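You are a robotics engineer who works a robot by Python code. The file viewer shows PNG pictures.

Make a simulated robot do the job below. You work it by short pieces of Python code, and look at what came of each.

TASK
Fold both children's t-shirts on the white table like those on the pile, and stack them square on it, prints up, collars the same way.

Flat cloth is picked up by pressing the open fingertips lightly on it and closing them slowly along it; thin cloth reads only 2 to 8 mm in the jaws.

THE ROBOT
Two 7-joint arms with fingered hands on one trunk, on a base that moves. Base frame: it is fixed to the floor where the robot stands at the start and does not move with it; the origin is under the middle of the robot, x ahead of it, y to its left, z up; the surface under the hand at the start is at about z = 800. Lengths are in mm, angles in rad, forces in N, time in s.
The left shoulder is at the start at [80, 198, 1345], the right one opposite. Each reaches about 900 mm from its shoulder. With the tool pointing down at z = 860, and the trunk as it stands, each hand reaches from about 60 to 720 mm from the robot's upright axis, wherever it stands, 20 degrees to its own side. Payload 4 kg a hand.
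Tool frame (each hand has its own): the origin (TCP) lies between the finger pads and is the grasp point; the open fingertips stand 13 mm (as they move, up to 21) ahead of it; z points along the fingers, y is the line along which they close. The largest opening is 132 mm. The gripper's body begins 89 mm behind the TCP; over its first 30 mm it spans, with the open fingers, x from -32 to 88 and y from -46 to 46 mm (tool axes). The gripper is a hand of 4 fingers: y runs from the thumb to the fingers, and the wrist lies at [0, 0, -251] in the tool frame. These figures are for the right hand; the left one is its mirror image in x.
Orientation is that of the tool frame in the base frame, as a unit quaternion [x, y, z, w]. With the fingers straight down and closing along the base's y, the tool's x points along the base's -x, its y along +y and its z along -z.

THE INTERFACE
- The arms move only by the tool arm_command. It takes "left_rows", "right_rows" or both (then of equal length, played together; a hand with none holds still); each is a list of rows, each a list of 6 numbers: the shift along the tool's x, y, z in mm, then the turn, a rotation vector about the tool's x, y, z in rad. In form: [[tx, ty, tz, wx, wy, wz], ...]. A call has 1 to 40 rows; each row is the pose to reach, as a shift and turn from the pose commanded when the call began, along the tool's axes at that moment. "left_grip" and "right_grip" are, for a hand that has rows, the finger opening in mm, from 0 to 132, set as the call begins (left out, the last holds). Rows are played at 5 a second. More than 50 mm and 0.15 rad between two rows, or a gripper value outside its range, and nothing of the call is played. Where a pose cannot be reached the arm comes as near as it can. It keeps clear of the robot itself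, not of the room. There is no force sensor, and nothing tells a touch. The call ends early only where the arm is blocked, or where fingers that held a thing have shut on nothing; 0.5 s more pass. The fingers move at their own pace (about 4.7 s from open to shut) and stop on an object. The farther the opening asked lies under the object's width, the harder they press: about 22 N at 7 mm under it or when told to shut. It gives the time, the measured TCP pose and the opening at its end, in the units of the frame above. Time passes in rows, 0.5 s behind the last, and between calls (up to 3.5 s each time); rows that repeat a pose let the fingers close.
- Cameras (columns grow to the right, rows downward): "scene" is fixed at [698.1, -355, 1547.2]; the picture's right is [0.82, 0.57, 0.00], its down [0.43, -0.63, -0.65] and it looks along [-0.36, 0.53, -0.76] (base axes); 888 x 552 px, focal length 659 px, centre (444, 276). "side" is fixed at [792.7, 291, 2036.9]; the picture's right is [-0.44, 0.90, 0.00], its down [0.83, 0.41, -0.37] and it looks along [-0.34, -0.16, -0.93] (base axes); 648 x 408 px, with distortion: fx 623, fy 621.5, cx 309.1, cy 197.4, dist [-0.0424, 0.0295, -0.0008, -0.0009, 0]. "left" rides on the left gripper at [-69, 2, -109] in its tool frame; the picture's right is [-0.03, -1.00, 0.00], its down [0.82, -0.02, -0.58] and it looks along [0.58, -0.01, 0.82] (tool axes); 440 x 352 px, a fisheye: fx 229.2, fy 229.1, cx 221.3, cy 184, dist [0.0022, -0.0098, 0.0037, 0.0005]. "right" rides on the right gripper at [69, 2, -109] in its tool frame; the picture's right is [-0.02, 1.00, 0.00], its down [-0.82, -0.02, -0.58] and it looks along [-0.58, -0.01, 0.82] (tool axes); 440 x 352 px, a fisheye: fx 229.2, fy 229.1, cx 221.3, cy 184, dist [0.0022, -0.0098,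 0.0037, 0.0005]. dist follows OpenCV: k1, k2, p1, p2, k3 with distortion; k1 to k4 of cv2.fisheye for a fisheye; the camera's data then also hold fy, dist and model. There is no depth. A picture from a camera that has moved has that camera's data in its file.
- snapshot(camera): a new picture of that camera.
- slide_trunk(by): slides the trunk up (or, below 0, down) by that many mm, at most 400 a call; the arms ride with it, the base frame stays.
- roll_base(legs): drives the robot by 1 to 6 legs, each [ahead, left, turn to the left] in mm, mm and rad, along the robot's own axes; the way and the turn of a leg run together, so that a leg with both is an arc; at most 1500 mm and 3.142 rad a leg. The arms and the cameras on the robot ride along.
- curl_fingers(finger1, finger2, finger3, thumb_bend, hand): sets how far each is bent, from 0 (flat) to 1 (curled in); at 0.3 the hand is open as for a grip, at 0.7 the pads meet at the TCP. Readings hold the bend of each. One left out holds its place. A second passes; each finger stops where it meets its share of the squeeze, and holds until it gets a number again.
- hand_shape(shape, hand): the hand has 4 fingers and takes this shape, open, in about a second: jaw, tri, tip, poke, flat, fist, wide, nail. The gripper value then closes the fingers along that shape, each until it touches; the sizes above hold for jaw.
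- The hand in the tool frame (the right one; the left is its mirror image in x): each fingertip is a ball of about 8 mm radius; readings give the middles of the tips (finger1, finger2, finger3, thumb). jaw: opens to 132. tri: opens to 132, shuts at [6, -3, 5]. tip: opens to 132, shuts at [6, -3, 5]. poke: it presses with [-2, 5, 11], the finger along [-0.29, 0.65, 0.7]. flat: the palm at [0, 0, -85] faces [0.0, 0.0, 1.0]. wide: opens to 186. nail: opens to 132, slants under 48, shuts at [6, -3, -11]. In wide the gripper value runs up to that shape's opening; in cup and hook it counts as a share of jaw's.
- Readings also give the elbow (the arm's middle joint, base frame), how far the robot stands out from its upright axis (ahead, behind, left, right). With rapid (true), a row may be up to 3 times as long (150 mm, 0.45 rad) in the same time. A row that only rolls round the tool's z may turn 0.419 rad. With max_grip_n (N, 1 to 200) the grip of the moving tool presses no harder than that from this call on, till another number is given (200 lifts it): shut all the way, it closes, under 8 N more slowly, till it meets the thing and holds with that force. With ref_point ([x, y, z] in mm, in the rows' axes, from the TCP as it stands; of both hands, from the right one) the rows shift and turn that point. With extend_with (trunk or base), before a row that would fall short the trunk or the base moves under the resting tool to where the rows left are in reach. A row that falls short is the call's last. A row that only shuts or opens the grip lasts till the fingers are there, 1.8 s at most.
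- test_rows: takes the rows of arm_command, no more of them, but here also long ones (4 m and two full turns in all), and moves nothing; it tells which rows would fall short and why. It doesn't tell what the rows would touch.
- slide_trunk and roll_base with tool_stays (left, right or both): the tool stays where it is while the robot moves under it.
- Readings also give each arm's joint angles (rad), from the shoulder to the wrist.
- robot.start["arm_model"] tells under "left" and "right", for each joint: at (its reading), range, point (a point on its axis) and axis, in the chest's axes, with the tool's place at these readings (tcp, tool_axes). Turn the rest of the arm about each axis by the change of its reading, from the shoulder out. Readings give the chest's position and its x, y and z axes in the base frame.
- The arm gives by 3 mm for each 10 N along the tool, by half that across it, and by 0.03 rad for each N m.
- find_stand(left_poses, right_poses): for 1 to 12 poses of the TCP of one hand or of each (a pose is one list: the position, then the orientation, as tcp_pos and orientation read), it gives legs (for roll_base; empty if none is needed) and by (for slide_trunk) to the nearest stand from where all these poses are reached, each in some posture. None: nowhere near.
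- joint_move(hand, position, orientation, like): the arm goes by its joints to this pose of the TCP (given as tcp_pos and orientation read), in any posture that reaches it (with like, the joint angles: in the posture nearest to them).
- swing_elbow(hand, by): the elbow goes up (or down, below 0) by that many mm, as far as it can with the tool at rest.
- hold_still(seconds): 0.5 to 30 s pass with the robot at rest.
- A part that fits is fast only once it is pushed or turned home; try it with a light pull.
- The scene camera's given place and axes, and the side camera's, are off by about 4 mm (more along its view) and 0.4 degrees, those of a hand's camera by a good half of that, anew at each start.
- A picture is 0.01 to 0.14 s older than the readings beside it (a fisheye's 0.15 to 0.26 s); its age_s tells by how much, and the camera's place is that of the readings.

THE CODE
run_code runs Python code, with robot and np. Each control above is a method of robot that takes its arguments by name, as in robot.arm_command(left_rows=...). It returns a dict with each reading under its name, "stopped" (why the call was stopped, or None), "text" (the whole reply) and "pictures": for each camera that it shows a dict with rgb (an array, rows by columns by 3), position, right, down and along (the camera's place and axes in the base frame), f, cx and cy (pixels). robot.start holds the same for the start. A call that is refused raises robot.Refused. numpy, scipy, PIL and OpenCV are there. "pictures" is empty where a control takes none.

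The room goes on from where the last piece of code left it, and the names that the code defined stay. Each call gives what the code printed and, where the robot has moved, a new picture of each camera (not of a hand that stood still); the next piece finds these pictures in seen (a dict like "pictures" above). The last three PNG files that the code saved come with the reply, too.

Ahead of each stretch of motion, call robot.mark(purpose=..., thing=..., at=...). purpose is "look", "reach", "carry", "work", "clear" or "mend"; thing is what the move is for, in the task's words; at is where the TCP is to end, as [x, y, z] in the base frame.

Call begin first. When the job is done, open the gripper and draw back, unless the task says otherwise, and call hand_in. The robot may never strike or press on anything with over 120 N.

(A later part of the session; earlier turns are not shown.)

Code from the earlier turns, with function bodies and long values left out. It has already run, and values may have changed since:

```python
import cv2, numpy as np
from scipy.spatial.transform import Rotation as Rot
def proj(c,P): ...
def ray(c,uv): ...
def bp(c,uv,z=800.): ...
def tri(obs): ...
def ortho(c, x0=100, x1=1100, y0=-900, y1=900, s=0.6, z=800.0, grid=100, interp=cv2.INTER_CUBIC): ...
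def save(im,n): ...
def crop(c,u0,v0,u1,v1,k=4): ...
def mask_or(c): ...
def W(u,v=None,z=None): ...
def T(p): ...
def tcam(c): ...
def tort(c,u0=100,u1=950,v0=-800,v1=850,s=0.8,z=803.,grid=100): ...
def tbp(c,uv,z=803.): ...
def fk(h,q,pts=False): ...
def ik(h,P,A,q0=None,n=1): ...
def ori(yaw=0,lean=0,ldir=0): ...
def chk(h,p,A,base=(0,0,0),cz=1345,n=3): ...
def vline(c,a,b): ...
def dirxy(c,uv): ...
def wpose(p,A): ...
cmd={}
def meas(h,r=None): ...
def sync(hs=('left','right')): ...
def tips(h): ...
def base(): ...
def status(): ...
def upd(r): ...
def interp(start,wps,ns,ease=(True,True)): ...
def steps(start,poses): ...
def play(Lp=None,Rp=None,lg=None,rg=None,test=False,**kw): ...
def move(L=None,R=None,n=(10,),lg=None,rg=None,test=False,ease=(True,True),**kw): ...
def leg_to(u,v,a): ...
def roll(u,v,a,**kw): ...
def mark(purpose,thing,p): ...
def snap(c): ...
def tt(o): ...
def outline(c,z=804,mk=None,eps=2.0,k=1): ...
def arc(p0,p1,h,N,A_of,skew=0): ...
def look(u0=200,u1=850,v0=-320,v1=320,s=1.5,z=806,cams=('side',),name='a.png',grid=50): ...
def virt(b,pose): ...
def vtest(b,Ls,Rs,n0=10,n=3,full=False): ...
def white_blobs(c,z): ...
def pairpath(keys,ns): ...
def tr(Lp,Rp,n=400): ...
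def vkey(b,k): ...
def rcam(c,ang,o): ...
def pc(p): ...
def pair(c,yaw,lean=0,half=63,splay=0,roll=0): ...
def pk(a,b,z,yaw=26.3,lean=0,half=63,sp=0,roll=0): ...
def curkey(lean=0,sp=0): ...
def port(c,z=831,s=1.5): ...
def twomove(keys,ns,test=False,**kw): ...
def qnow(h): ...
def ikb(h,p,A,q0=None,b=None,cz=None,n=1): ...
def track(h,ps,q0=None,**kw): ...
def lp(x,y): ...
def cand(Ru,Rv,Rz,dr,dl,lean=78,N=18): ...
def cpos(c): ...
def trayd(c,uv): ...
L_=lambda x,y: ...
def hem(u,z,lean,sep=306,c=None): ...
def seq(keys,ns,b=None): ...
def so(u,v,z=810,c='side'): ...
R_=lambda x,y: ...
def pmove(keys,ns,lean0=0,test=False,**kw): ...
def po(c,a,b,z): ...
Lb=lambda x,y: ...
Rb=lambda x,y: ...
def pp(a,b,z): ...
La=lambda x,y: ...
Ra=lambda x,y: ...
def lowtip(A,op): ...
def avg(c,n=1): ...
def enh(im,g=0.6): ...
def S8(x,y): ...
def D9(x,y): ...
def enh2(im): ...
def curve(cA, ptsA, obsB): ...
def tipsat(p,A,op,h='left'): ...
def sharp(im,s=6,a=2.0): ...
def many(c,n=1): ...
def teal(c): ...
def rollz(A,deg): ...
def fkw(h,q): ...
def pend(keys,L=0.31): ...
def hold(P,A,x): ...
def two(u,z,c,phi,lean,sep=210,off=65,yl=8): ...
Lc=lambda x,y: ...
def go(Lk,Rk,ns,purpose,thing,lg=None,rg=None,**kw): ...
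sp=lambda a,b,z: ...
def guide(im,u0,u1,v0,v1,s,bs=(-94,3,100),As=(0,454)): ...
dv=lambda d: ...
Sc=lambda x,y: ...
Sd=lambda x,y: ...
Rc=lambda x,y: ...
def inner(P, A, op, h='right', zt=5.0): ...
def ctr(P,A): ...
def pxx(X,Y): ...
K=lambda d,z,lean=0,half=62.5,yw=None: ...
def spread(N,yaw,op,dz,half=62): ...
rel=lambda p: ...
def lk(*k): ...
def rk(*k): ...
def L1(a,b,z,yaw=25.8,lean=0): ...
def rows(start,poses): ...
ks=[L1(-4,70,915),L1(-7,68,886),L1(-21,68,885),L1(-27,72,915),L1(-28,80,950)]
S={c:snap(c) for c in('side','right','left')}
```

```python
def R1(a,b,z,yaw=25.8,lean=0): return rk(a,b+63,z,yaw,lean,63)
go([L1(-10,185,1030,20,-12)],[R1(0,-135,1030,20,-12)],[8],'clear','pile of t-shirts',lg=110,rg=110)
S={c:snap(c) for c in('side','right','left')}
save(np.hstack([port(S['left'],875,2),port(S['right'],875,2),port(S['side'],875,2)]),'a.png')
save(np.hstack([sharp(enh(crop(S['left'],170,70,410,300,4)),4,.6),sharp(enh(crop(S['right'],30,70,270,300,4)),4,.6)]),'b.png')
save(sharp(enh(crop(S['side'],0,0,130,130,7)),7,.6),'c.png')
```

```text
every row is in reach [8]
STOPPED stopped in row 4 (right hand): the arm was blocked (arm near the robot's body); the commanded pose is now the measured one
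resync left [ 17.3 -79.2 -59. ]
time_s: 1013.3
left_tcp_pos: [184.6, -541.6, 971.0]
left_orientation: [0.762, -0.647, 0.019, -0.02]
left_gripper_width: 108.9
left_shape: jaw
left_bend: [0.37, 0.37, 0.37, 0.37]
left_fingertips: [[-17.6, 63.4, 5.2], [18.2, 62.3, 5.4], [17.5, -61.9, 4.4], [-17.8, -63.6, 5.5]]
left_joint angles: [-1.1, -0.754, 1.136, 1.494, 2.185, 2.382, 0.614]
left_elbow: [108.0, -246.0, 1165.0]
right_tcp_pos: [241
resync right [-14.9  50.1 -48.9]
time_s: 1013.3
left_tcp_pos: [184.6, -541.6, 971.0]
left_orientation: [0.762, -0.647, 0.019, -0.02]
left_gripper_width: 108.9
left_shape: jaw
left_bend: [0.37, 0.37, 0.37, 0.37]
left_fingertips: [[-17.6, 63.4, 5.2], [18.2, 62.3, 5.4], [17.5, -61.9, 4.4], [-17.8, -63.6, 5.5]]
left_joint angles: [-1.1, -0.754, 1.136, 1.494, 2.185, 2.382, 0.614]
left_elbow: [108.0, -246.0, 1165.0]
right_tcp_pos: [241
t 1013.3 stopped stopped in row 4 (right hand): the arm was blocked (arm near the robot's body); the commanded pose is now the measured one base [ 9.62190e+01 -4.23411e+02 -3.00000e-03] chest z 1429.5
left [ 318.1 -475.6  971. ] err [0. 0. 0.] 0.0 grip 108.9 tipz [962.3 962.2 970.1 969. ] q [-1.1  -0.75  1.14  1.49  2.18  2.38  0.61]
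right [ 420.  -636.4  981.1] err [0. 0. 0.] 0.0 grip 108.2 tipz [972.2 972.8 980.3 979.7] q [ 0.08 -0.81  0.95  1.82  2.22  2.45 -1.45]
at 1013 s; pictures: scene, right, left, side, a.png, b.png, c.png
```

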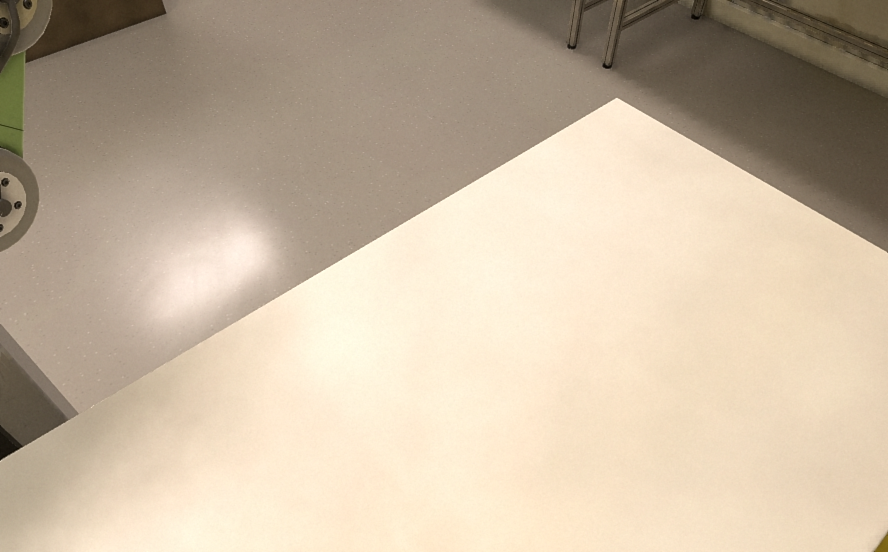

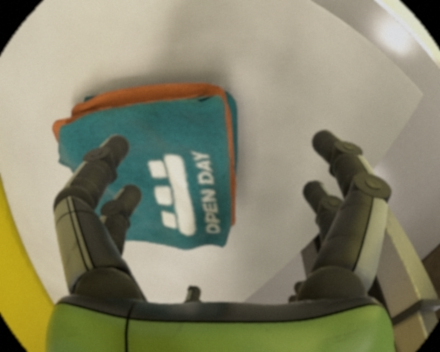

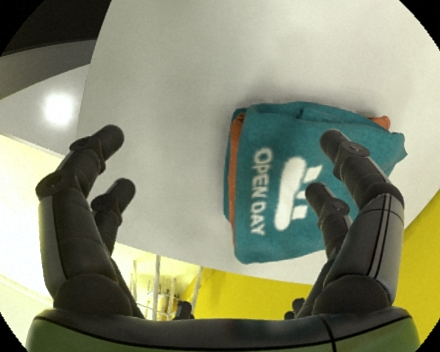

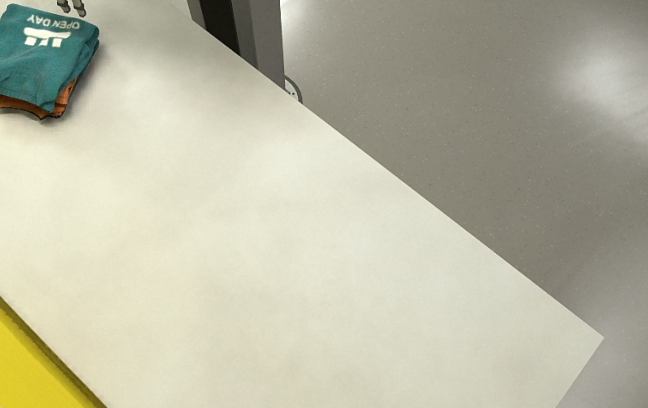

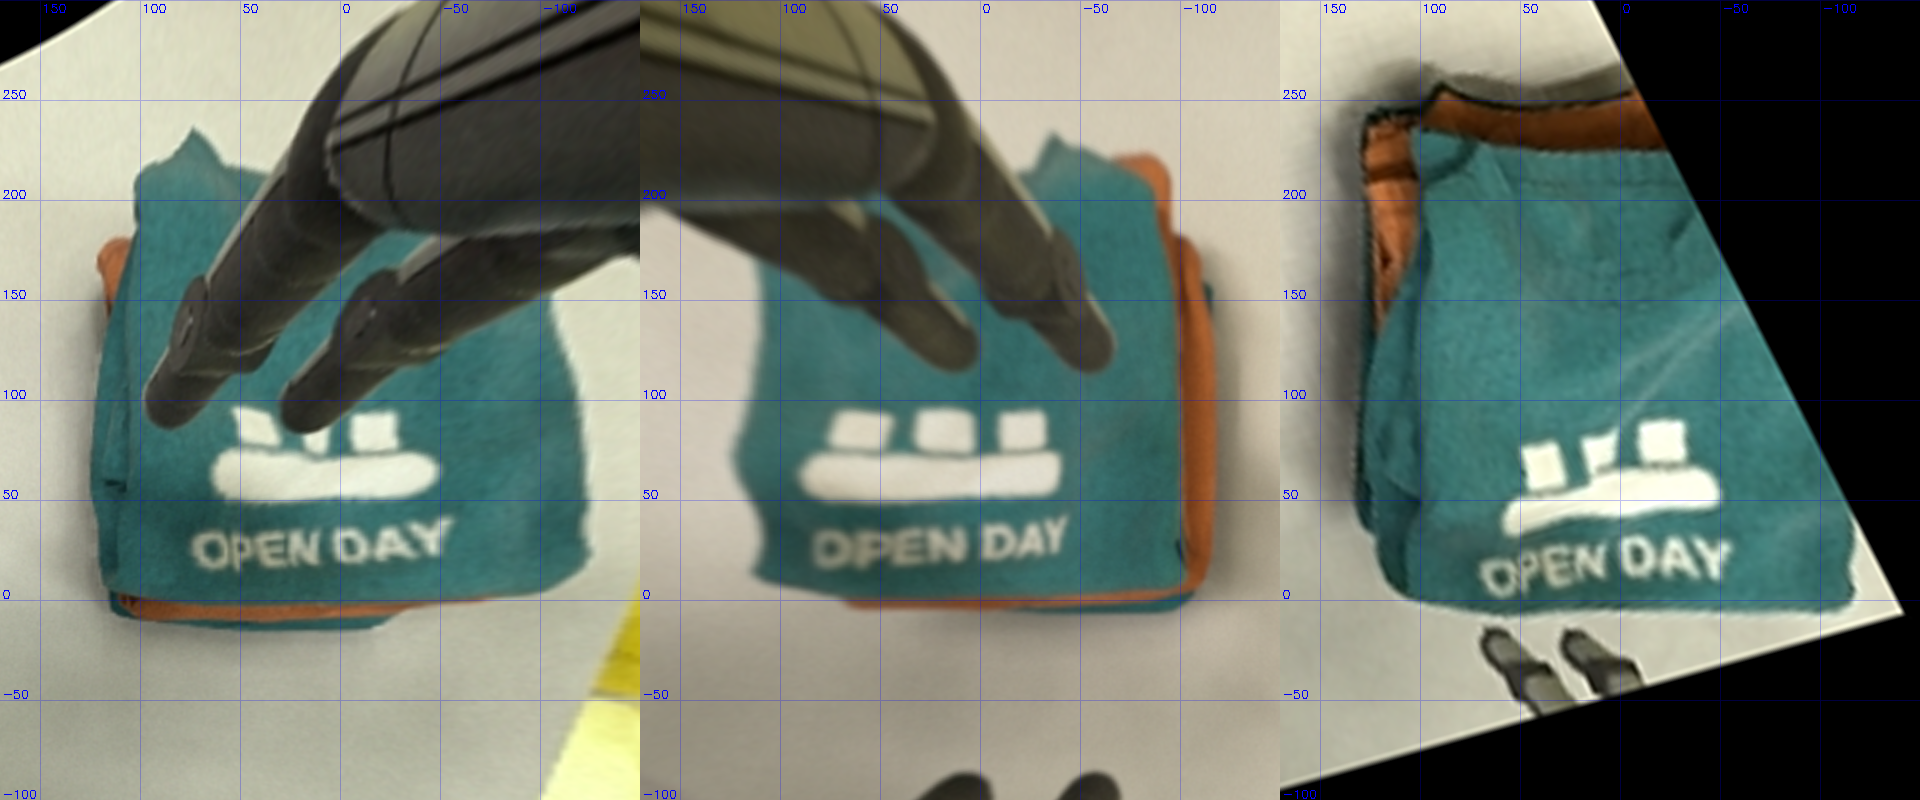

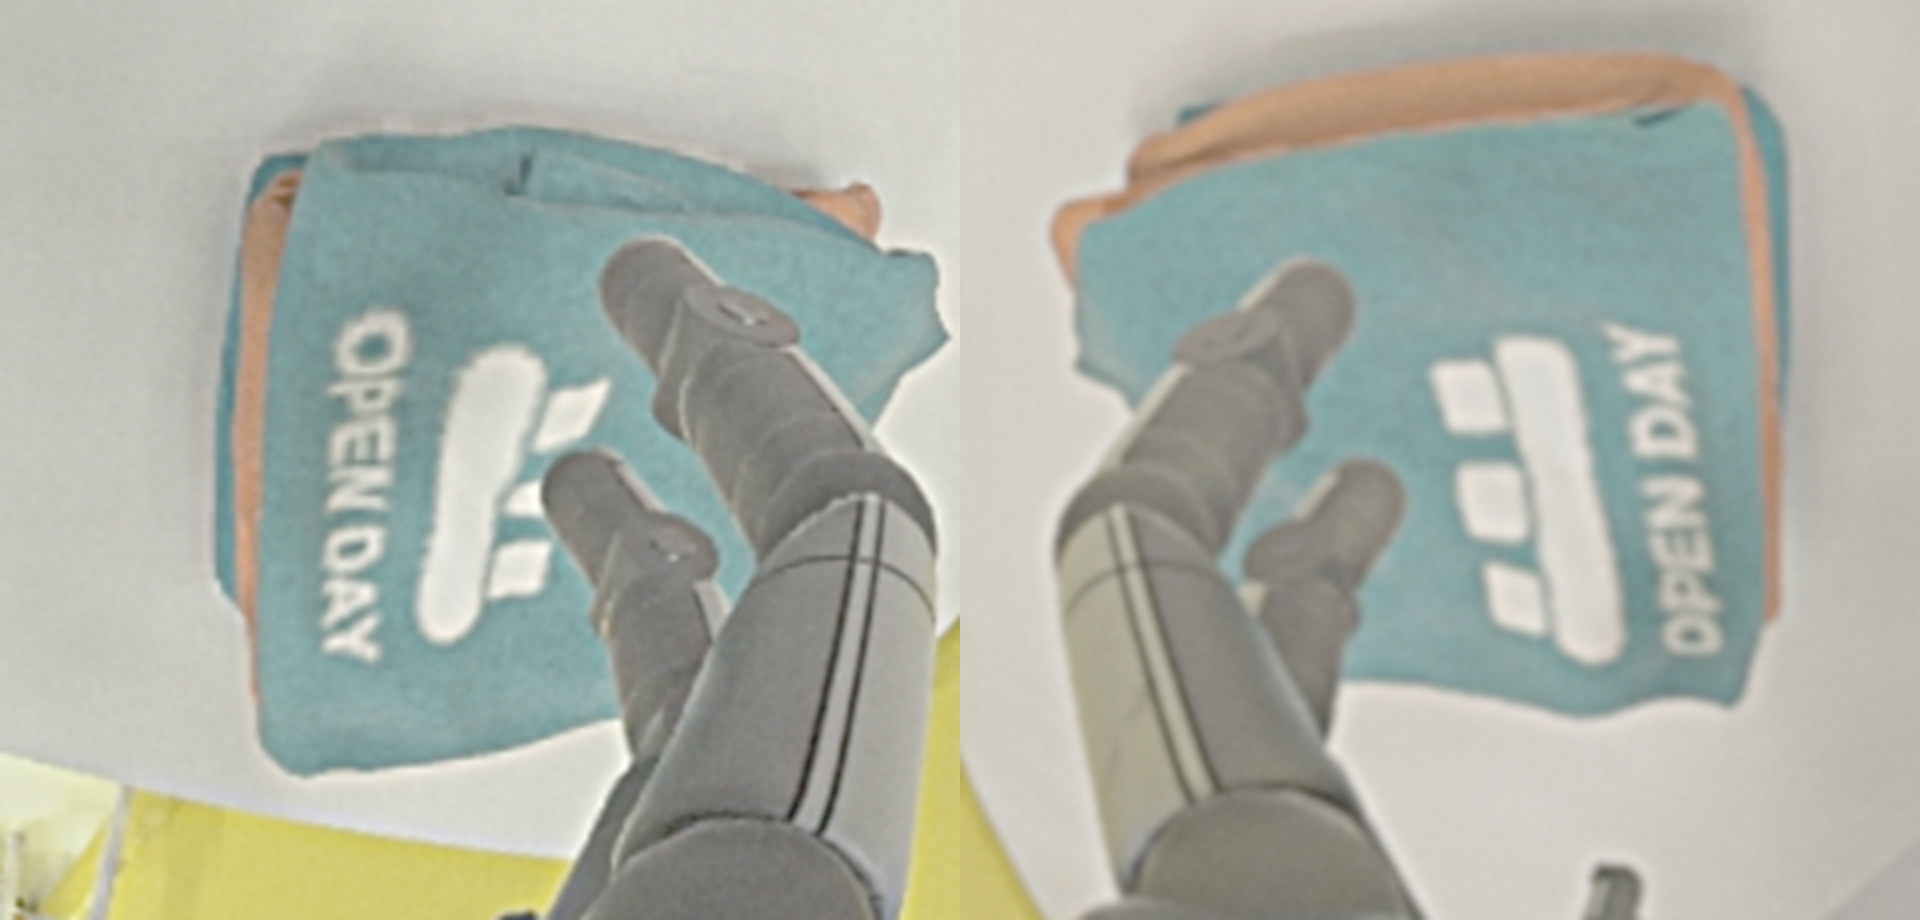

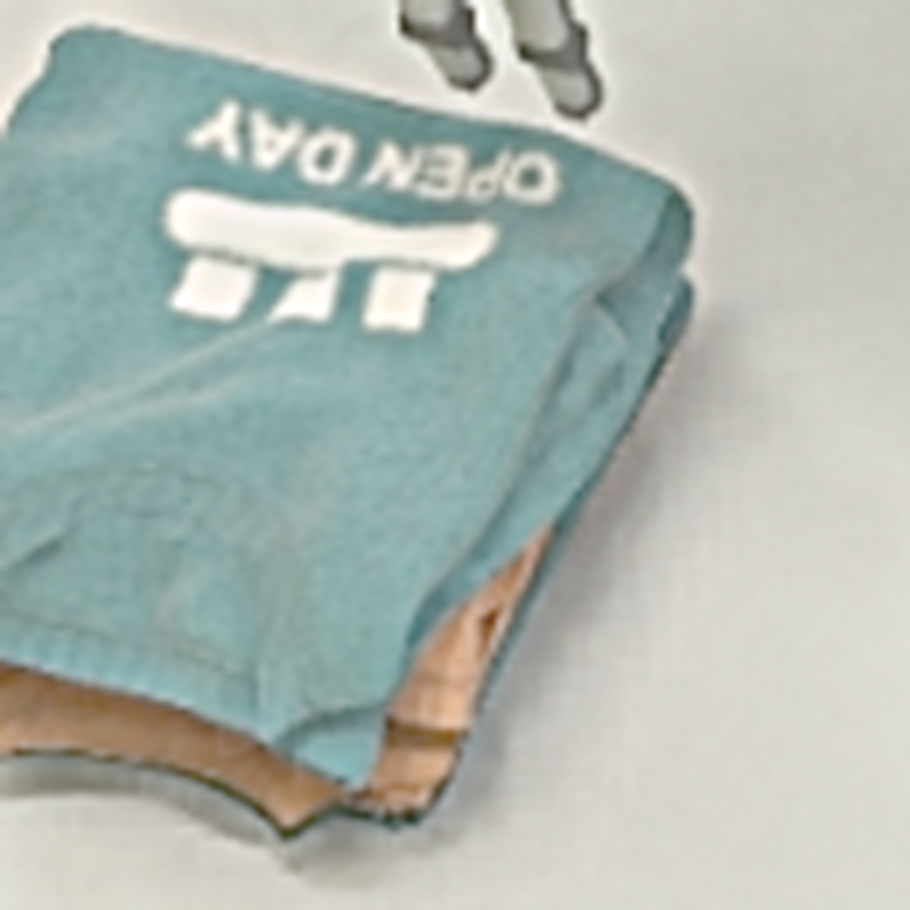

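```python
import cv2
def prj(c,P):
    d=np.array(P,float)-np.array(c['position']); x=d@np.array(c['right']); y=d@np.array(c['down']); z=d@np.array(c['along'])
    return (c['cx']+c['f']*x/z, c['cy']+c['f']*y/z)
ims=[]
for c in (robot.start['pictures']['side'],S['side']):
    im=np.ascontiguousarray(c['rgb']).copy(); im=cv2.resize(im,None,fx=1.5,fy=1.5)
    for (u0,u1,col) in((96-280,96+280,(0,0,255)),(96-280-150,96-280,(255,0,0))):
        q=[prj(c,W(np.array([u,v,0.]))) for u,v in((u0,-423-290),(u1,-423-290),(u1,-423+290),(u0,-423+290))]
        cv2.polylines(im,[(np.array(q)*1.5).astype(np.int32)],True,col,1)
    ims.append(im)
save(np.hstack(ims),'a.png')
```

```text
at 1013 s; pictures: a.png
```

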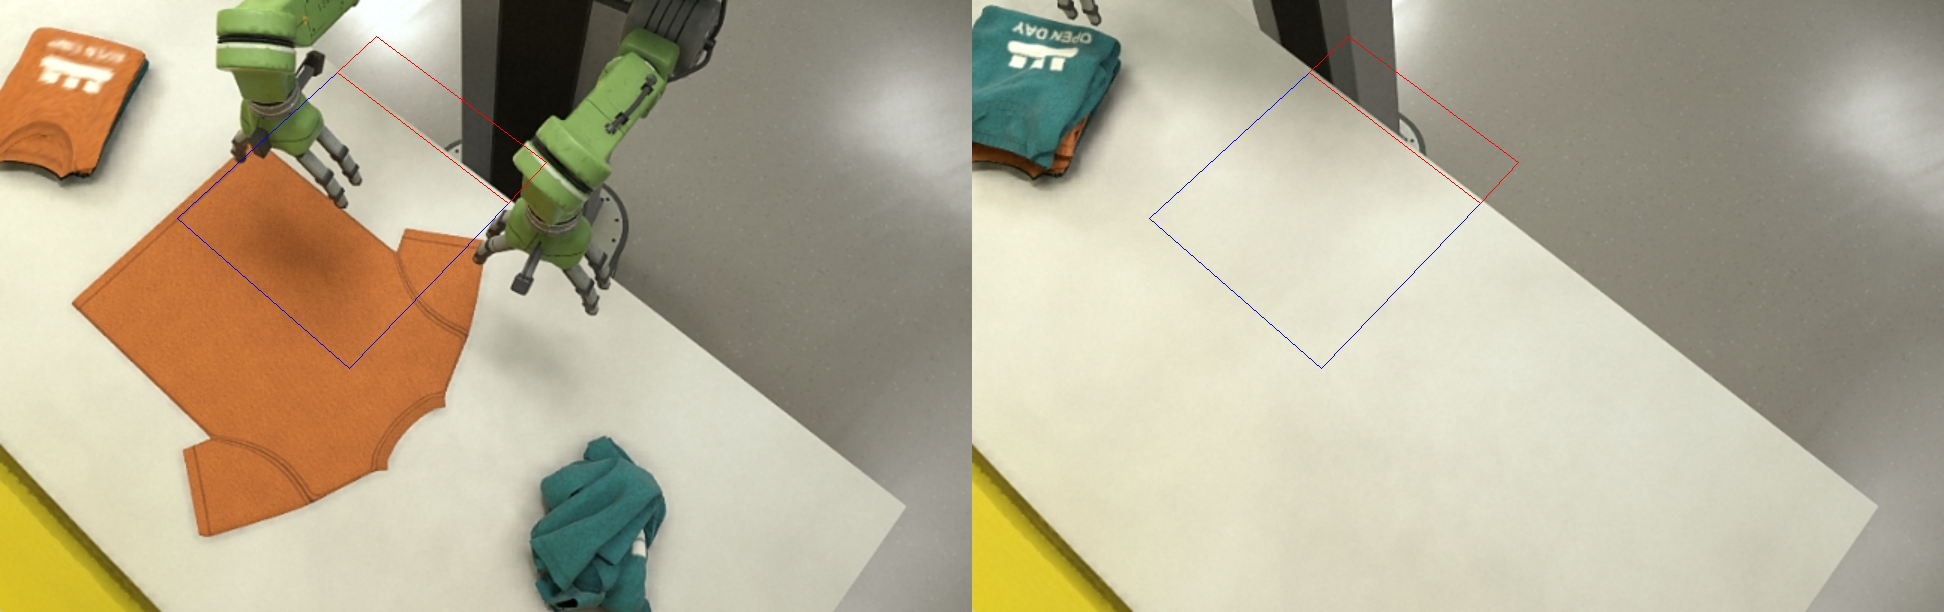

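```python
mark('clear','pile of t-shirts',cmd['right'][0]+np.array([-150,0,0.]))
r=upd(robot.roll_base(legs=[[-150,0,0]])); sync(); status()
S={c:snap(c) for c in('side','right','left')}
save(np.hstack([port(S['left'],875,2),port(S['right'],875,2),port(S['side'],875,2)]),'a.png')
save(np.hstack([sharp(enh(crop(robot.start['pictures']['side'],0,0,130,130,7)),7,.6),sharp(enh(crop(S['side'],0,0,130,130,7)),7,.6)]),'c.png')
```

```text
t 1014.9 stopped None base [-5.58610e+01 -4.20972e+02 -8.00000e-03] chest z 1429.4
left [ 173.1 -474.4  970.3] err [0. 0. 0.] 0.0 grip 108.9 tipz [961.7 961.7 969.2 968.1] q [-1.1  -0.75  1.14  1.49  2.18  2.38  0.61]
right [ 275.1 -635.2  980.1] err [0. 0. 0.] 0.0 grip 108.2 tipz [971.5 972.  979.  978.5] q [ 0.08 -0.81  0.95  1.82  2.22  2.45 -1.45]
at 1015 s; pictures: scene, right, left, side, a.png, c.png
```

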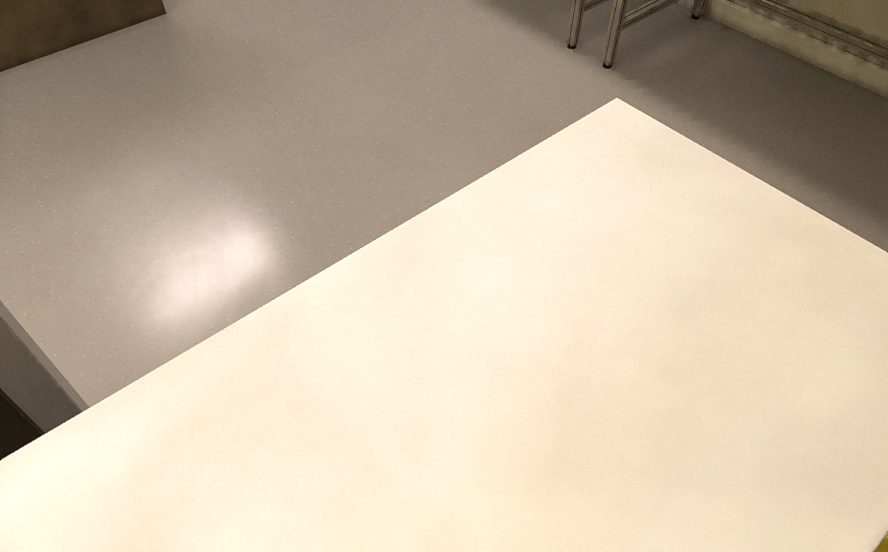

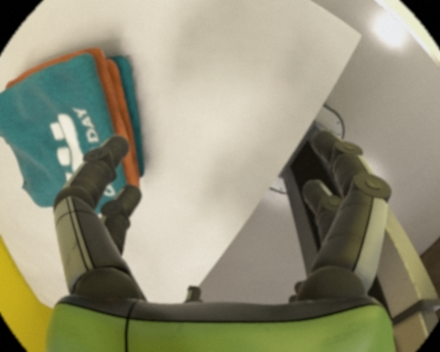

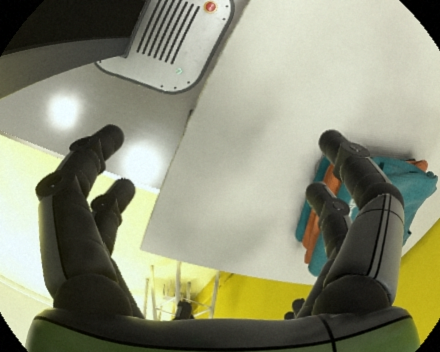

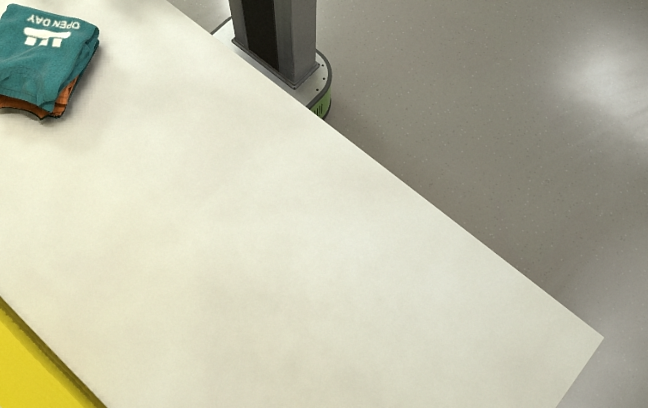

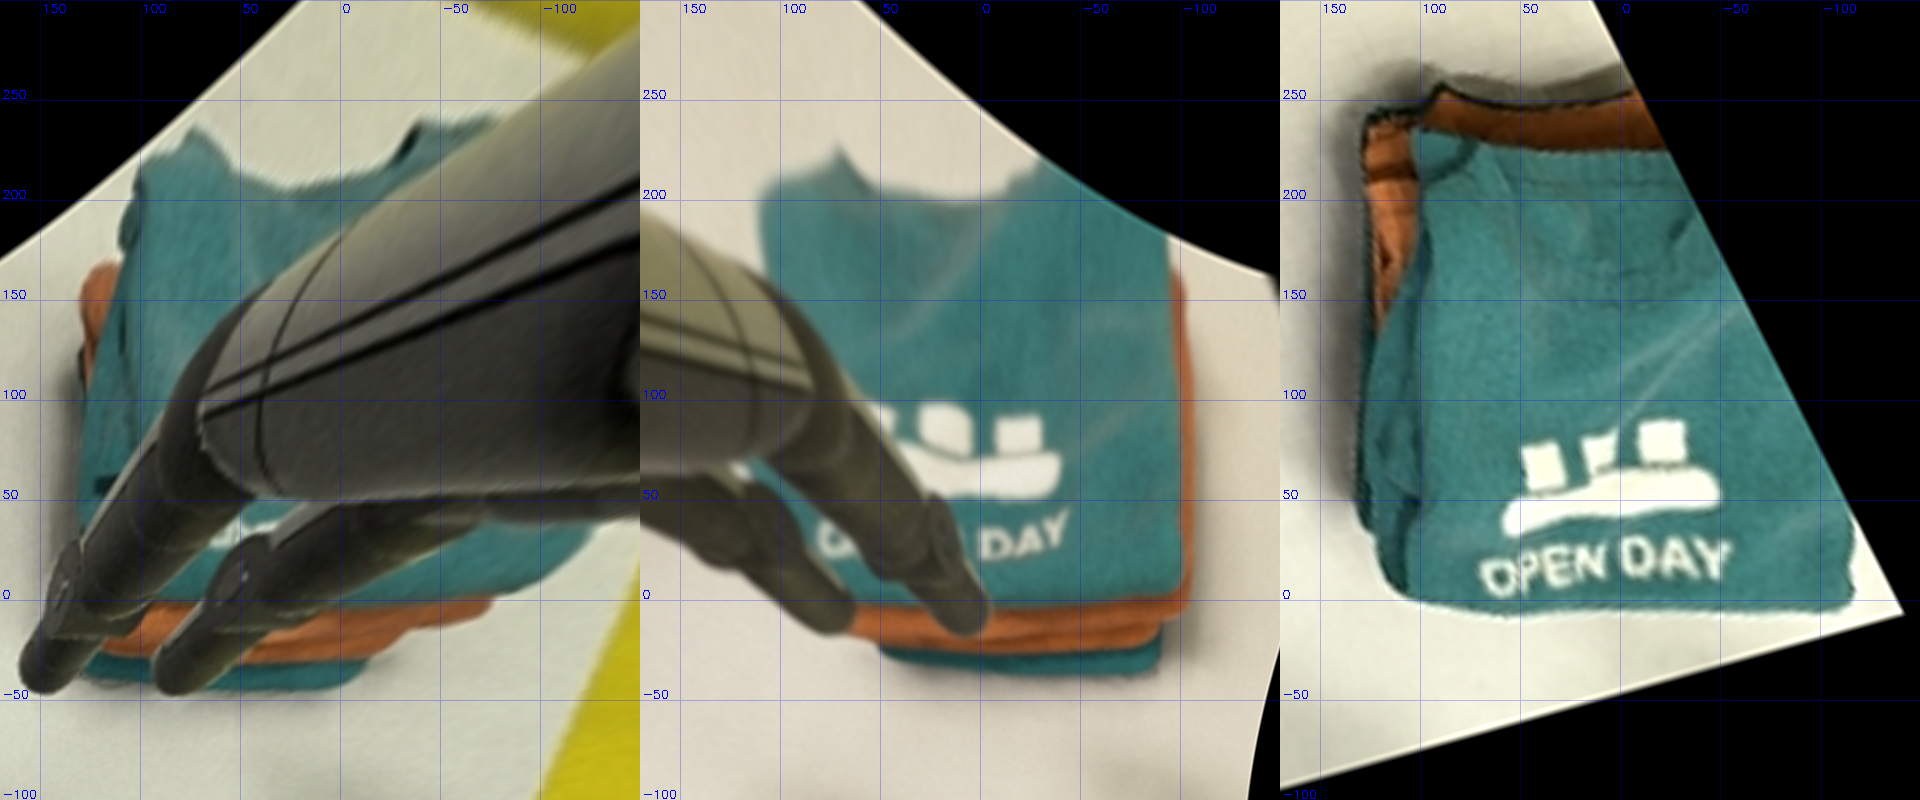

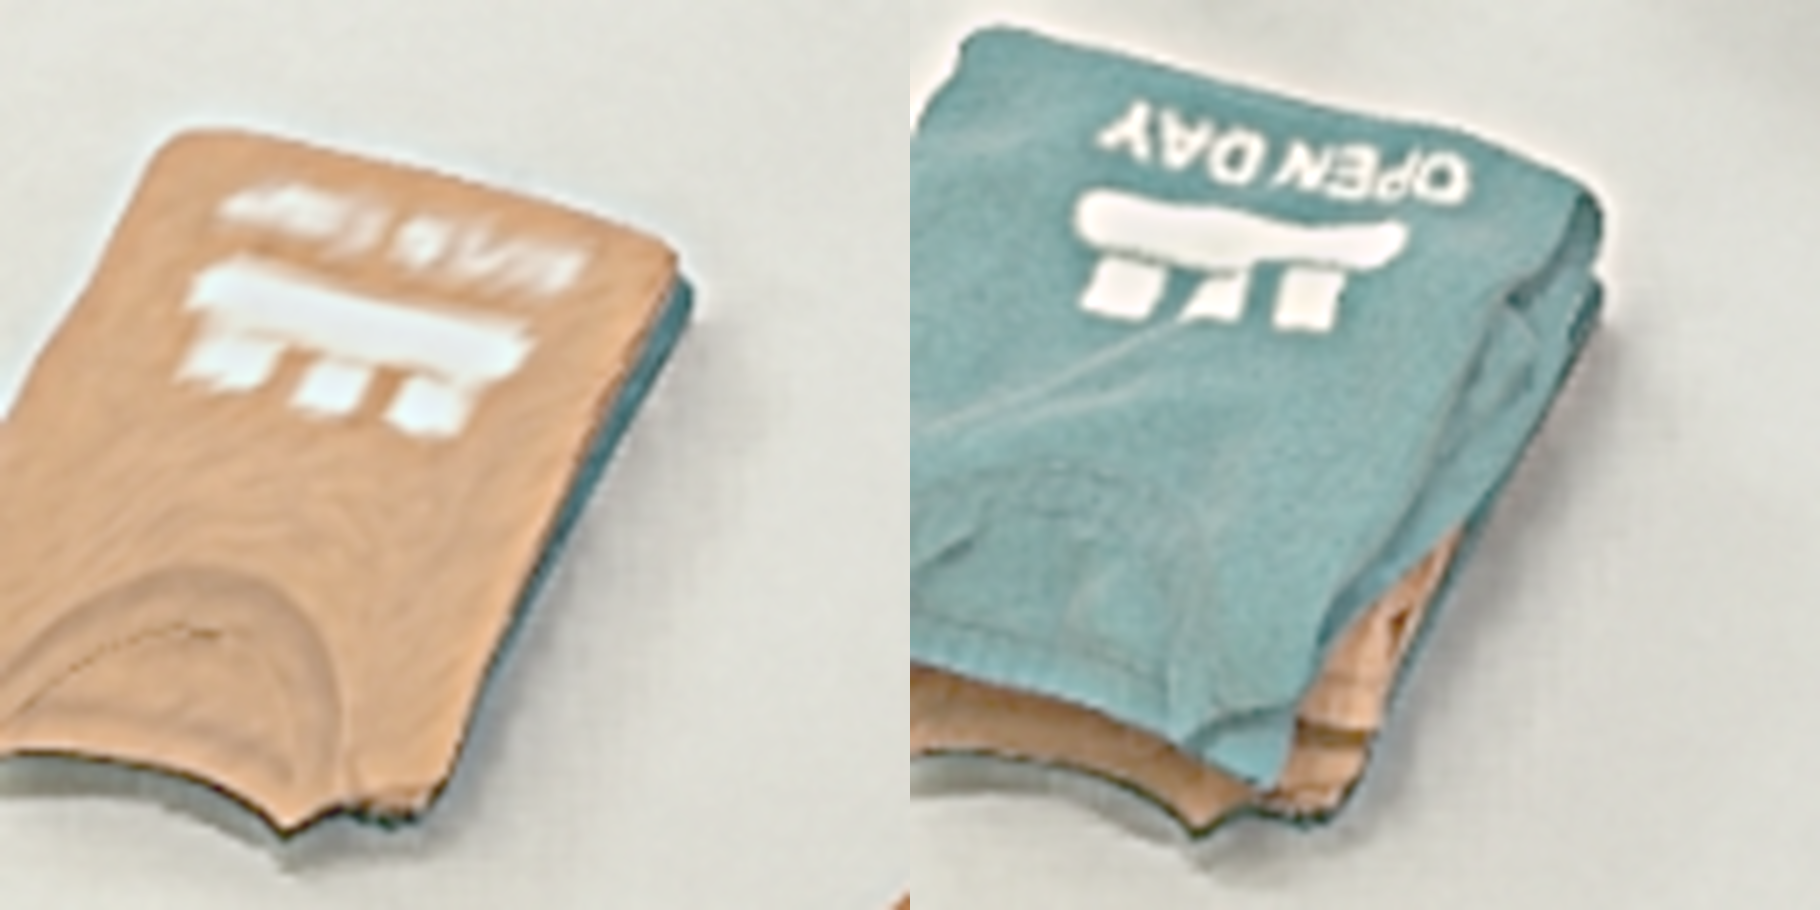

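Request:
hand_in()

```text
Handed in.
```

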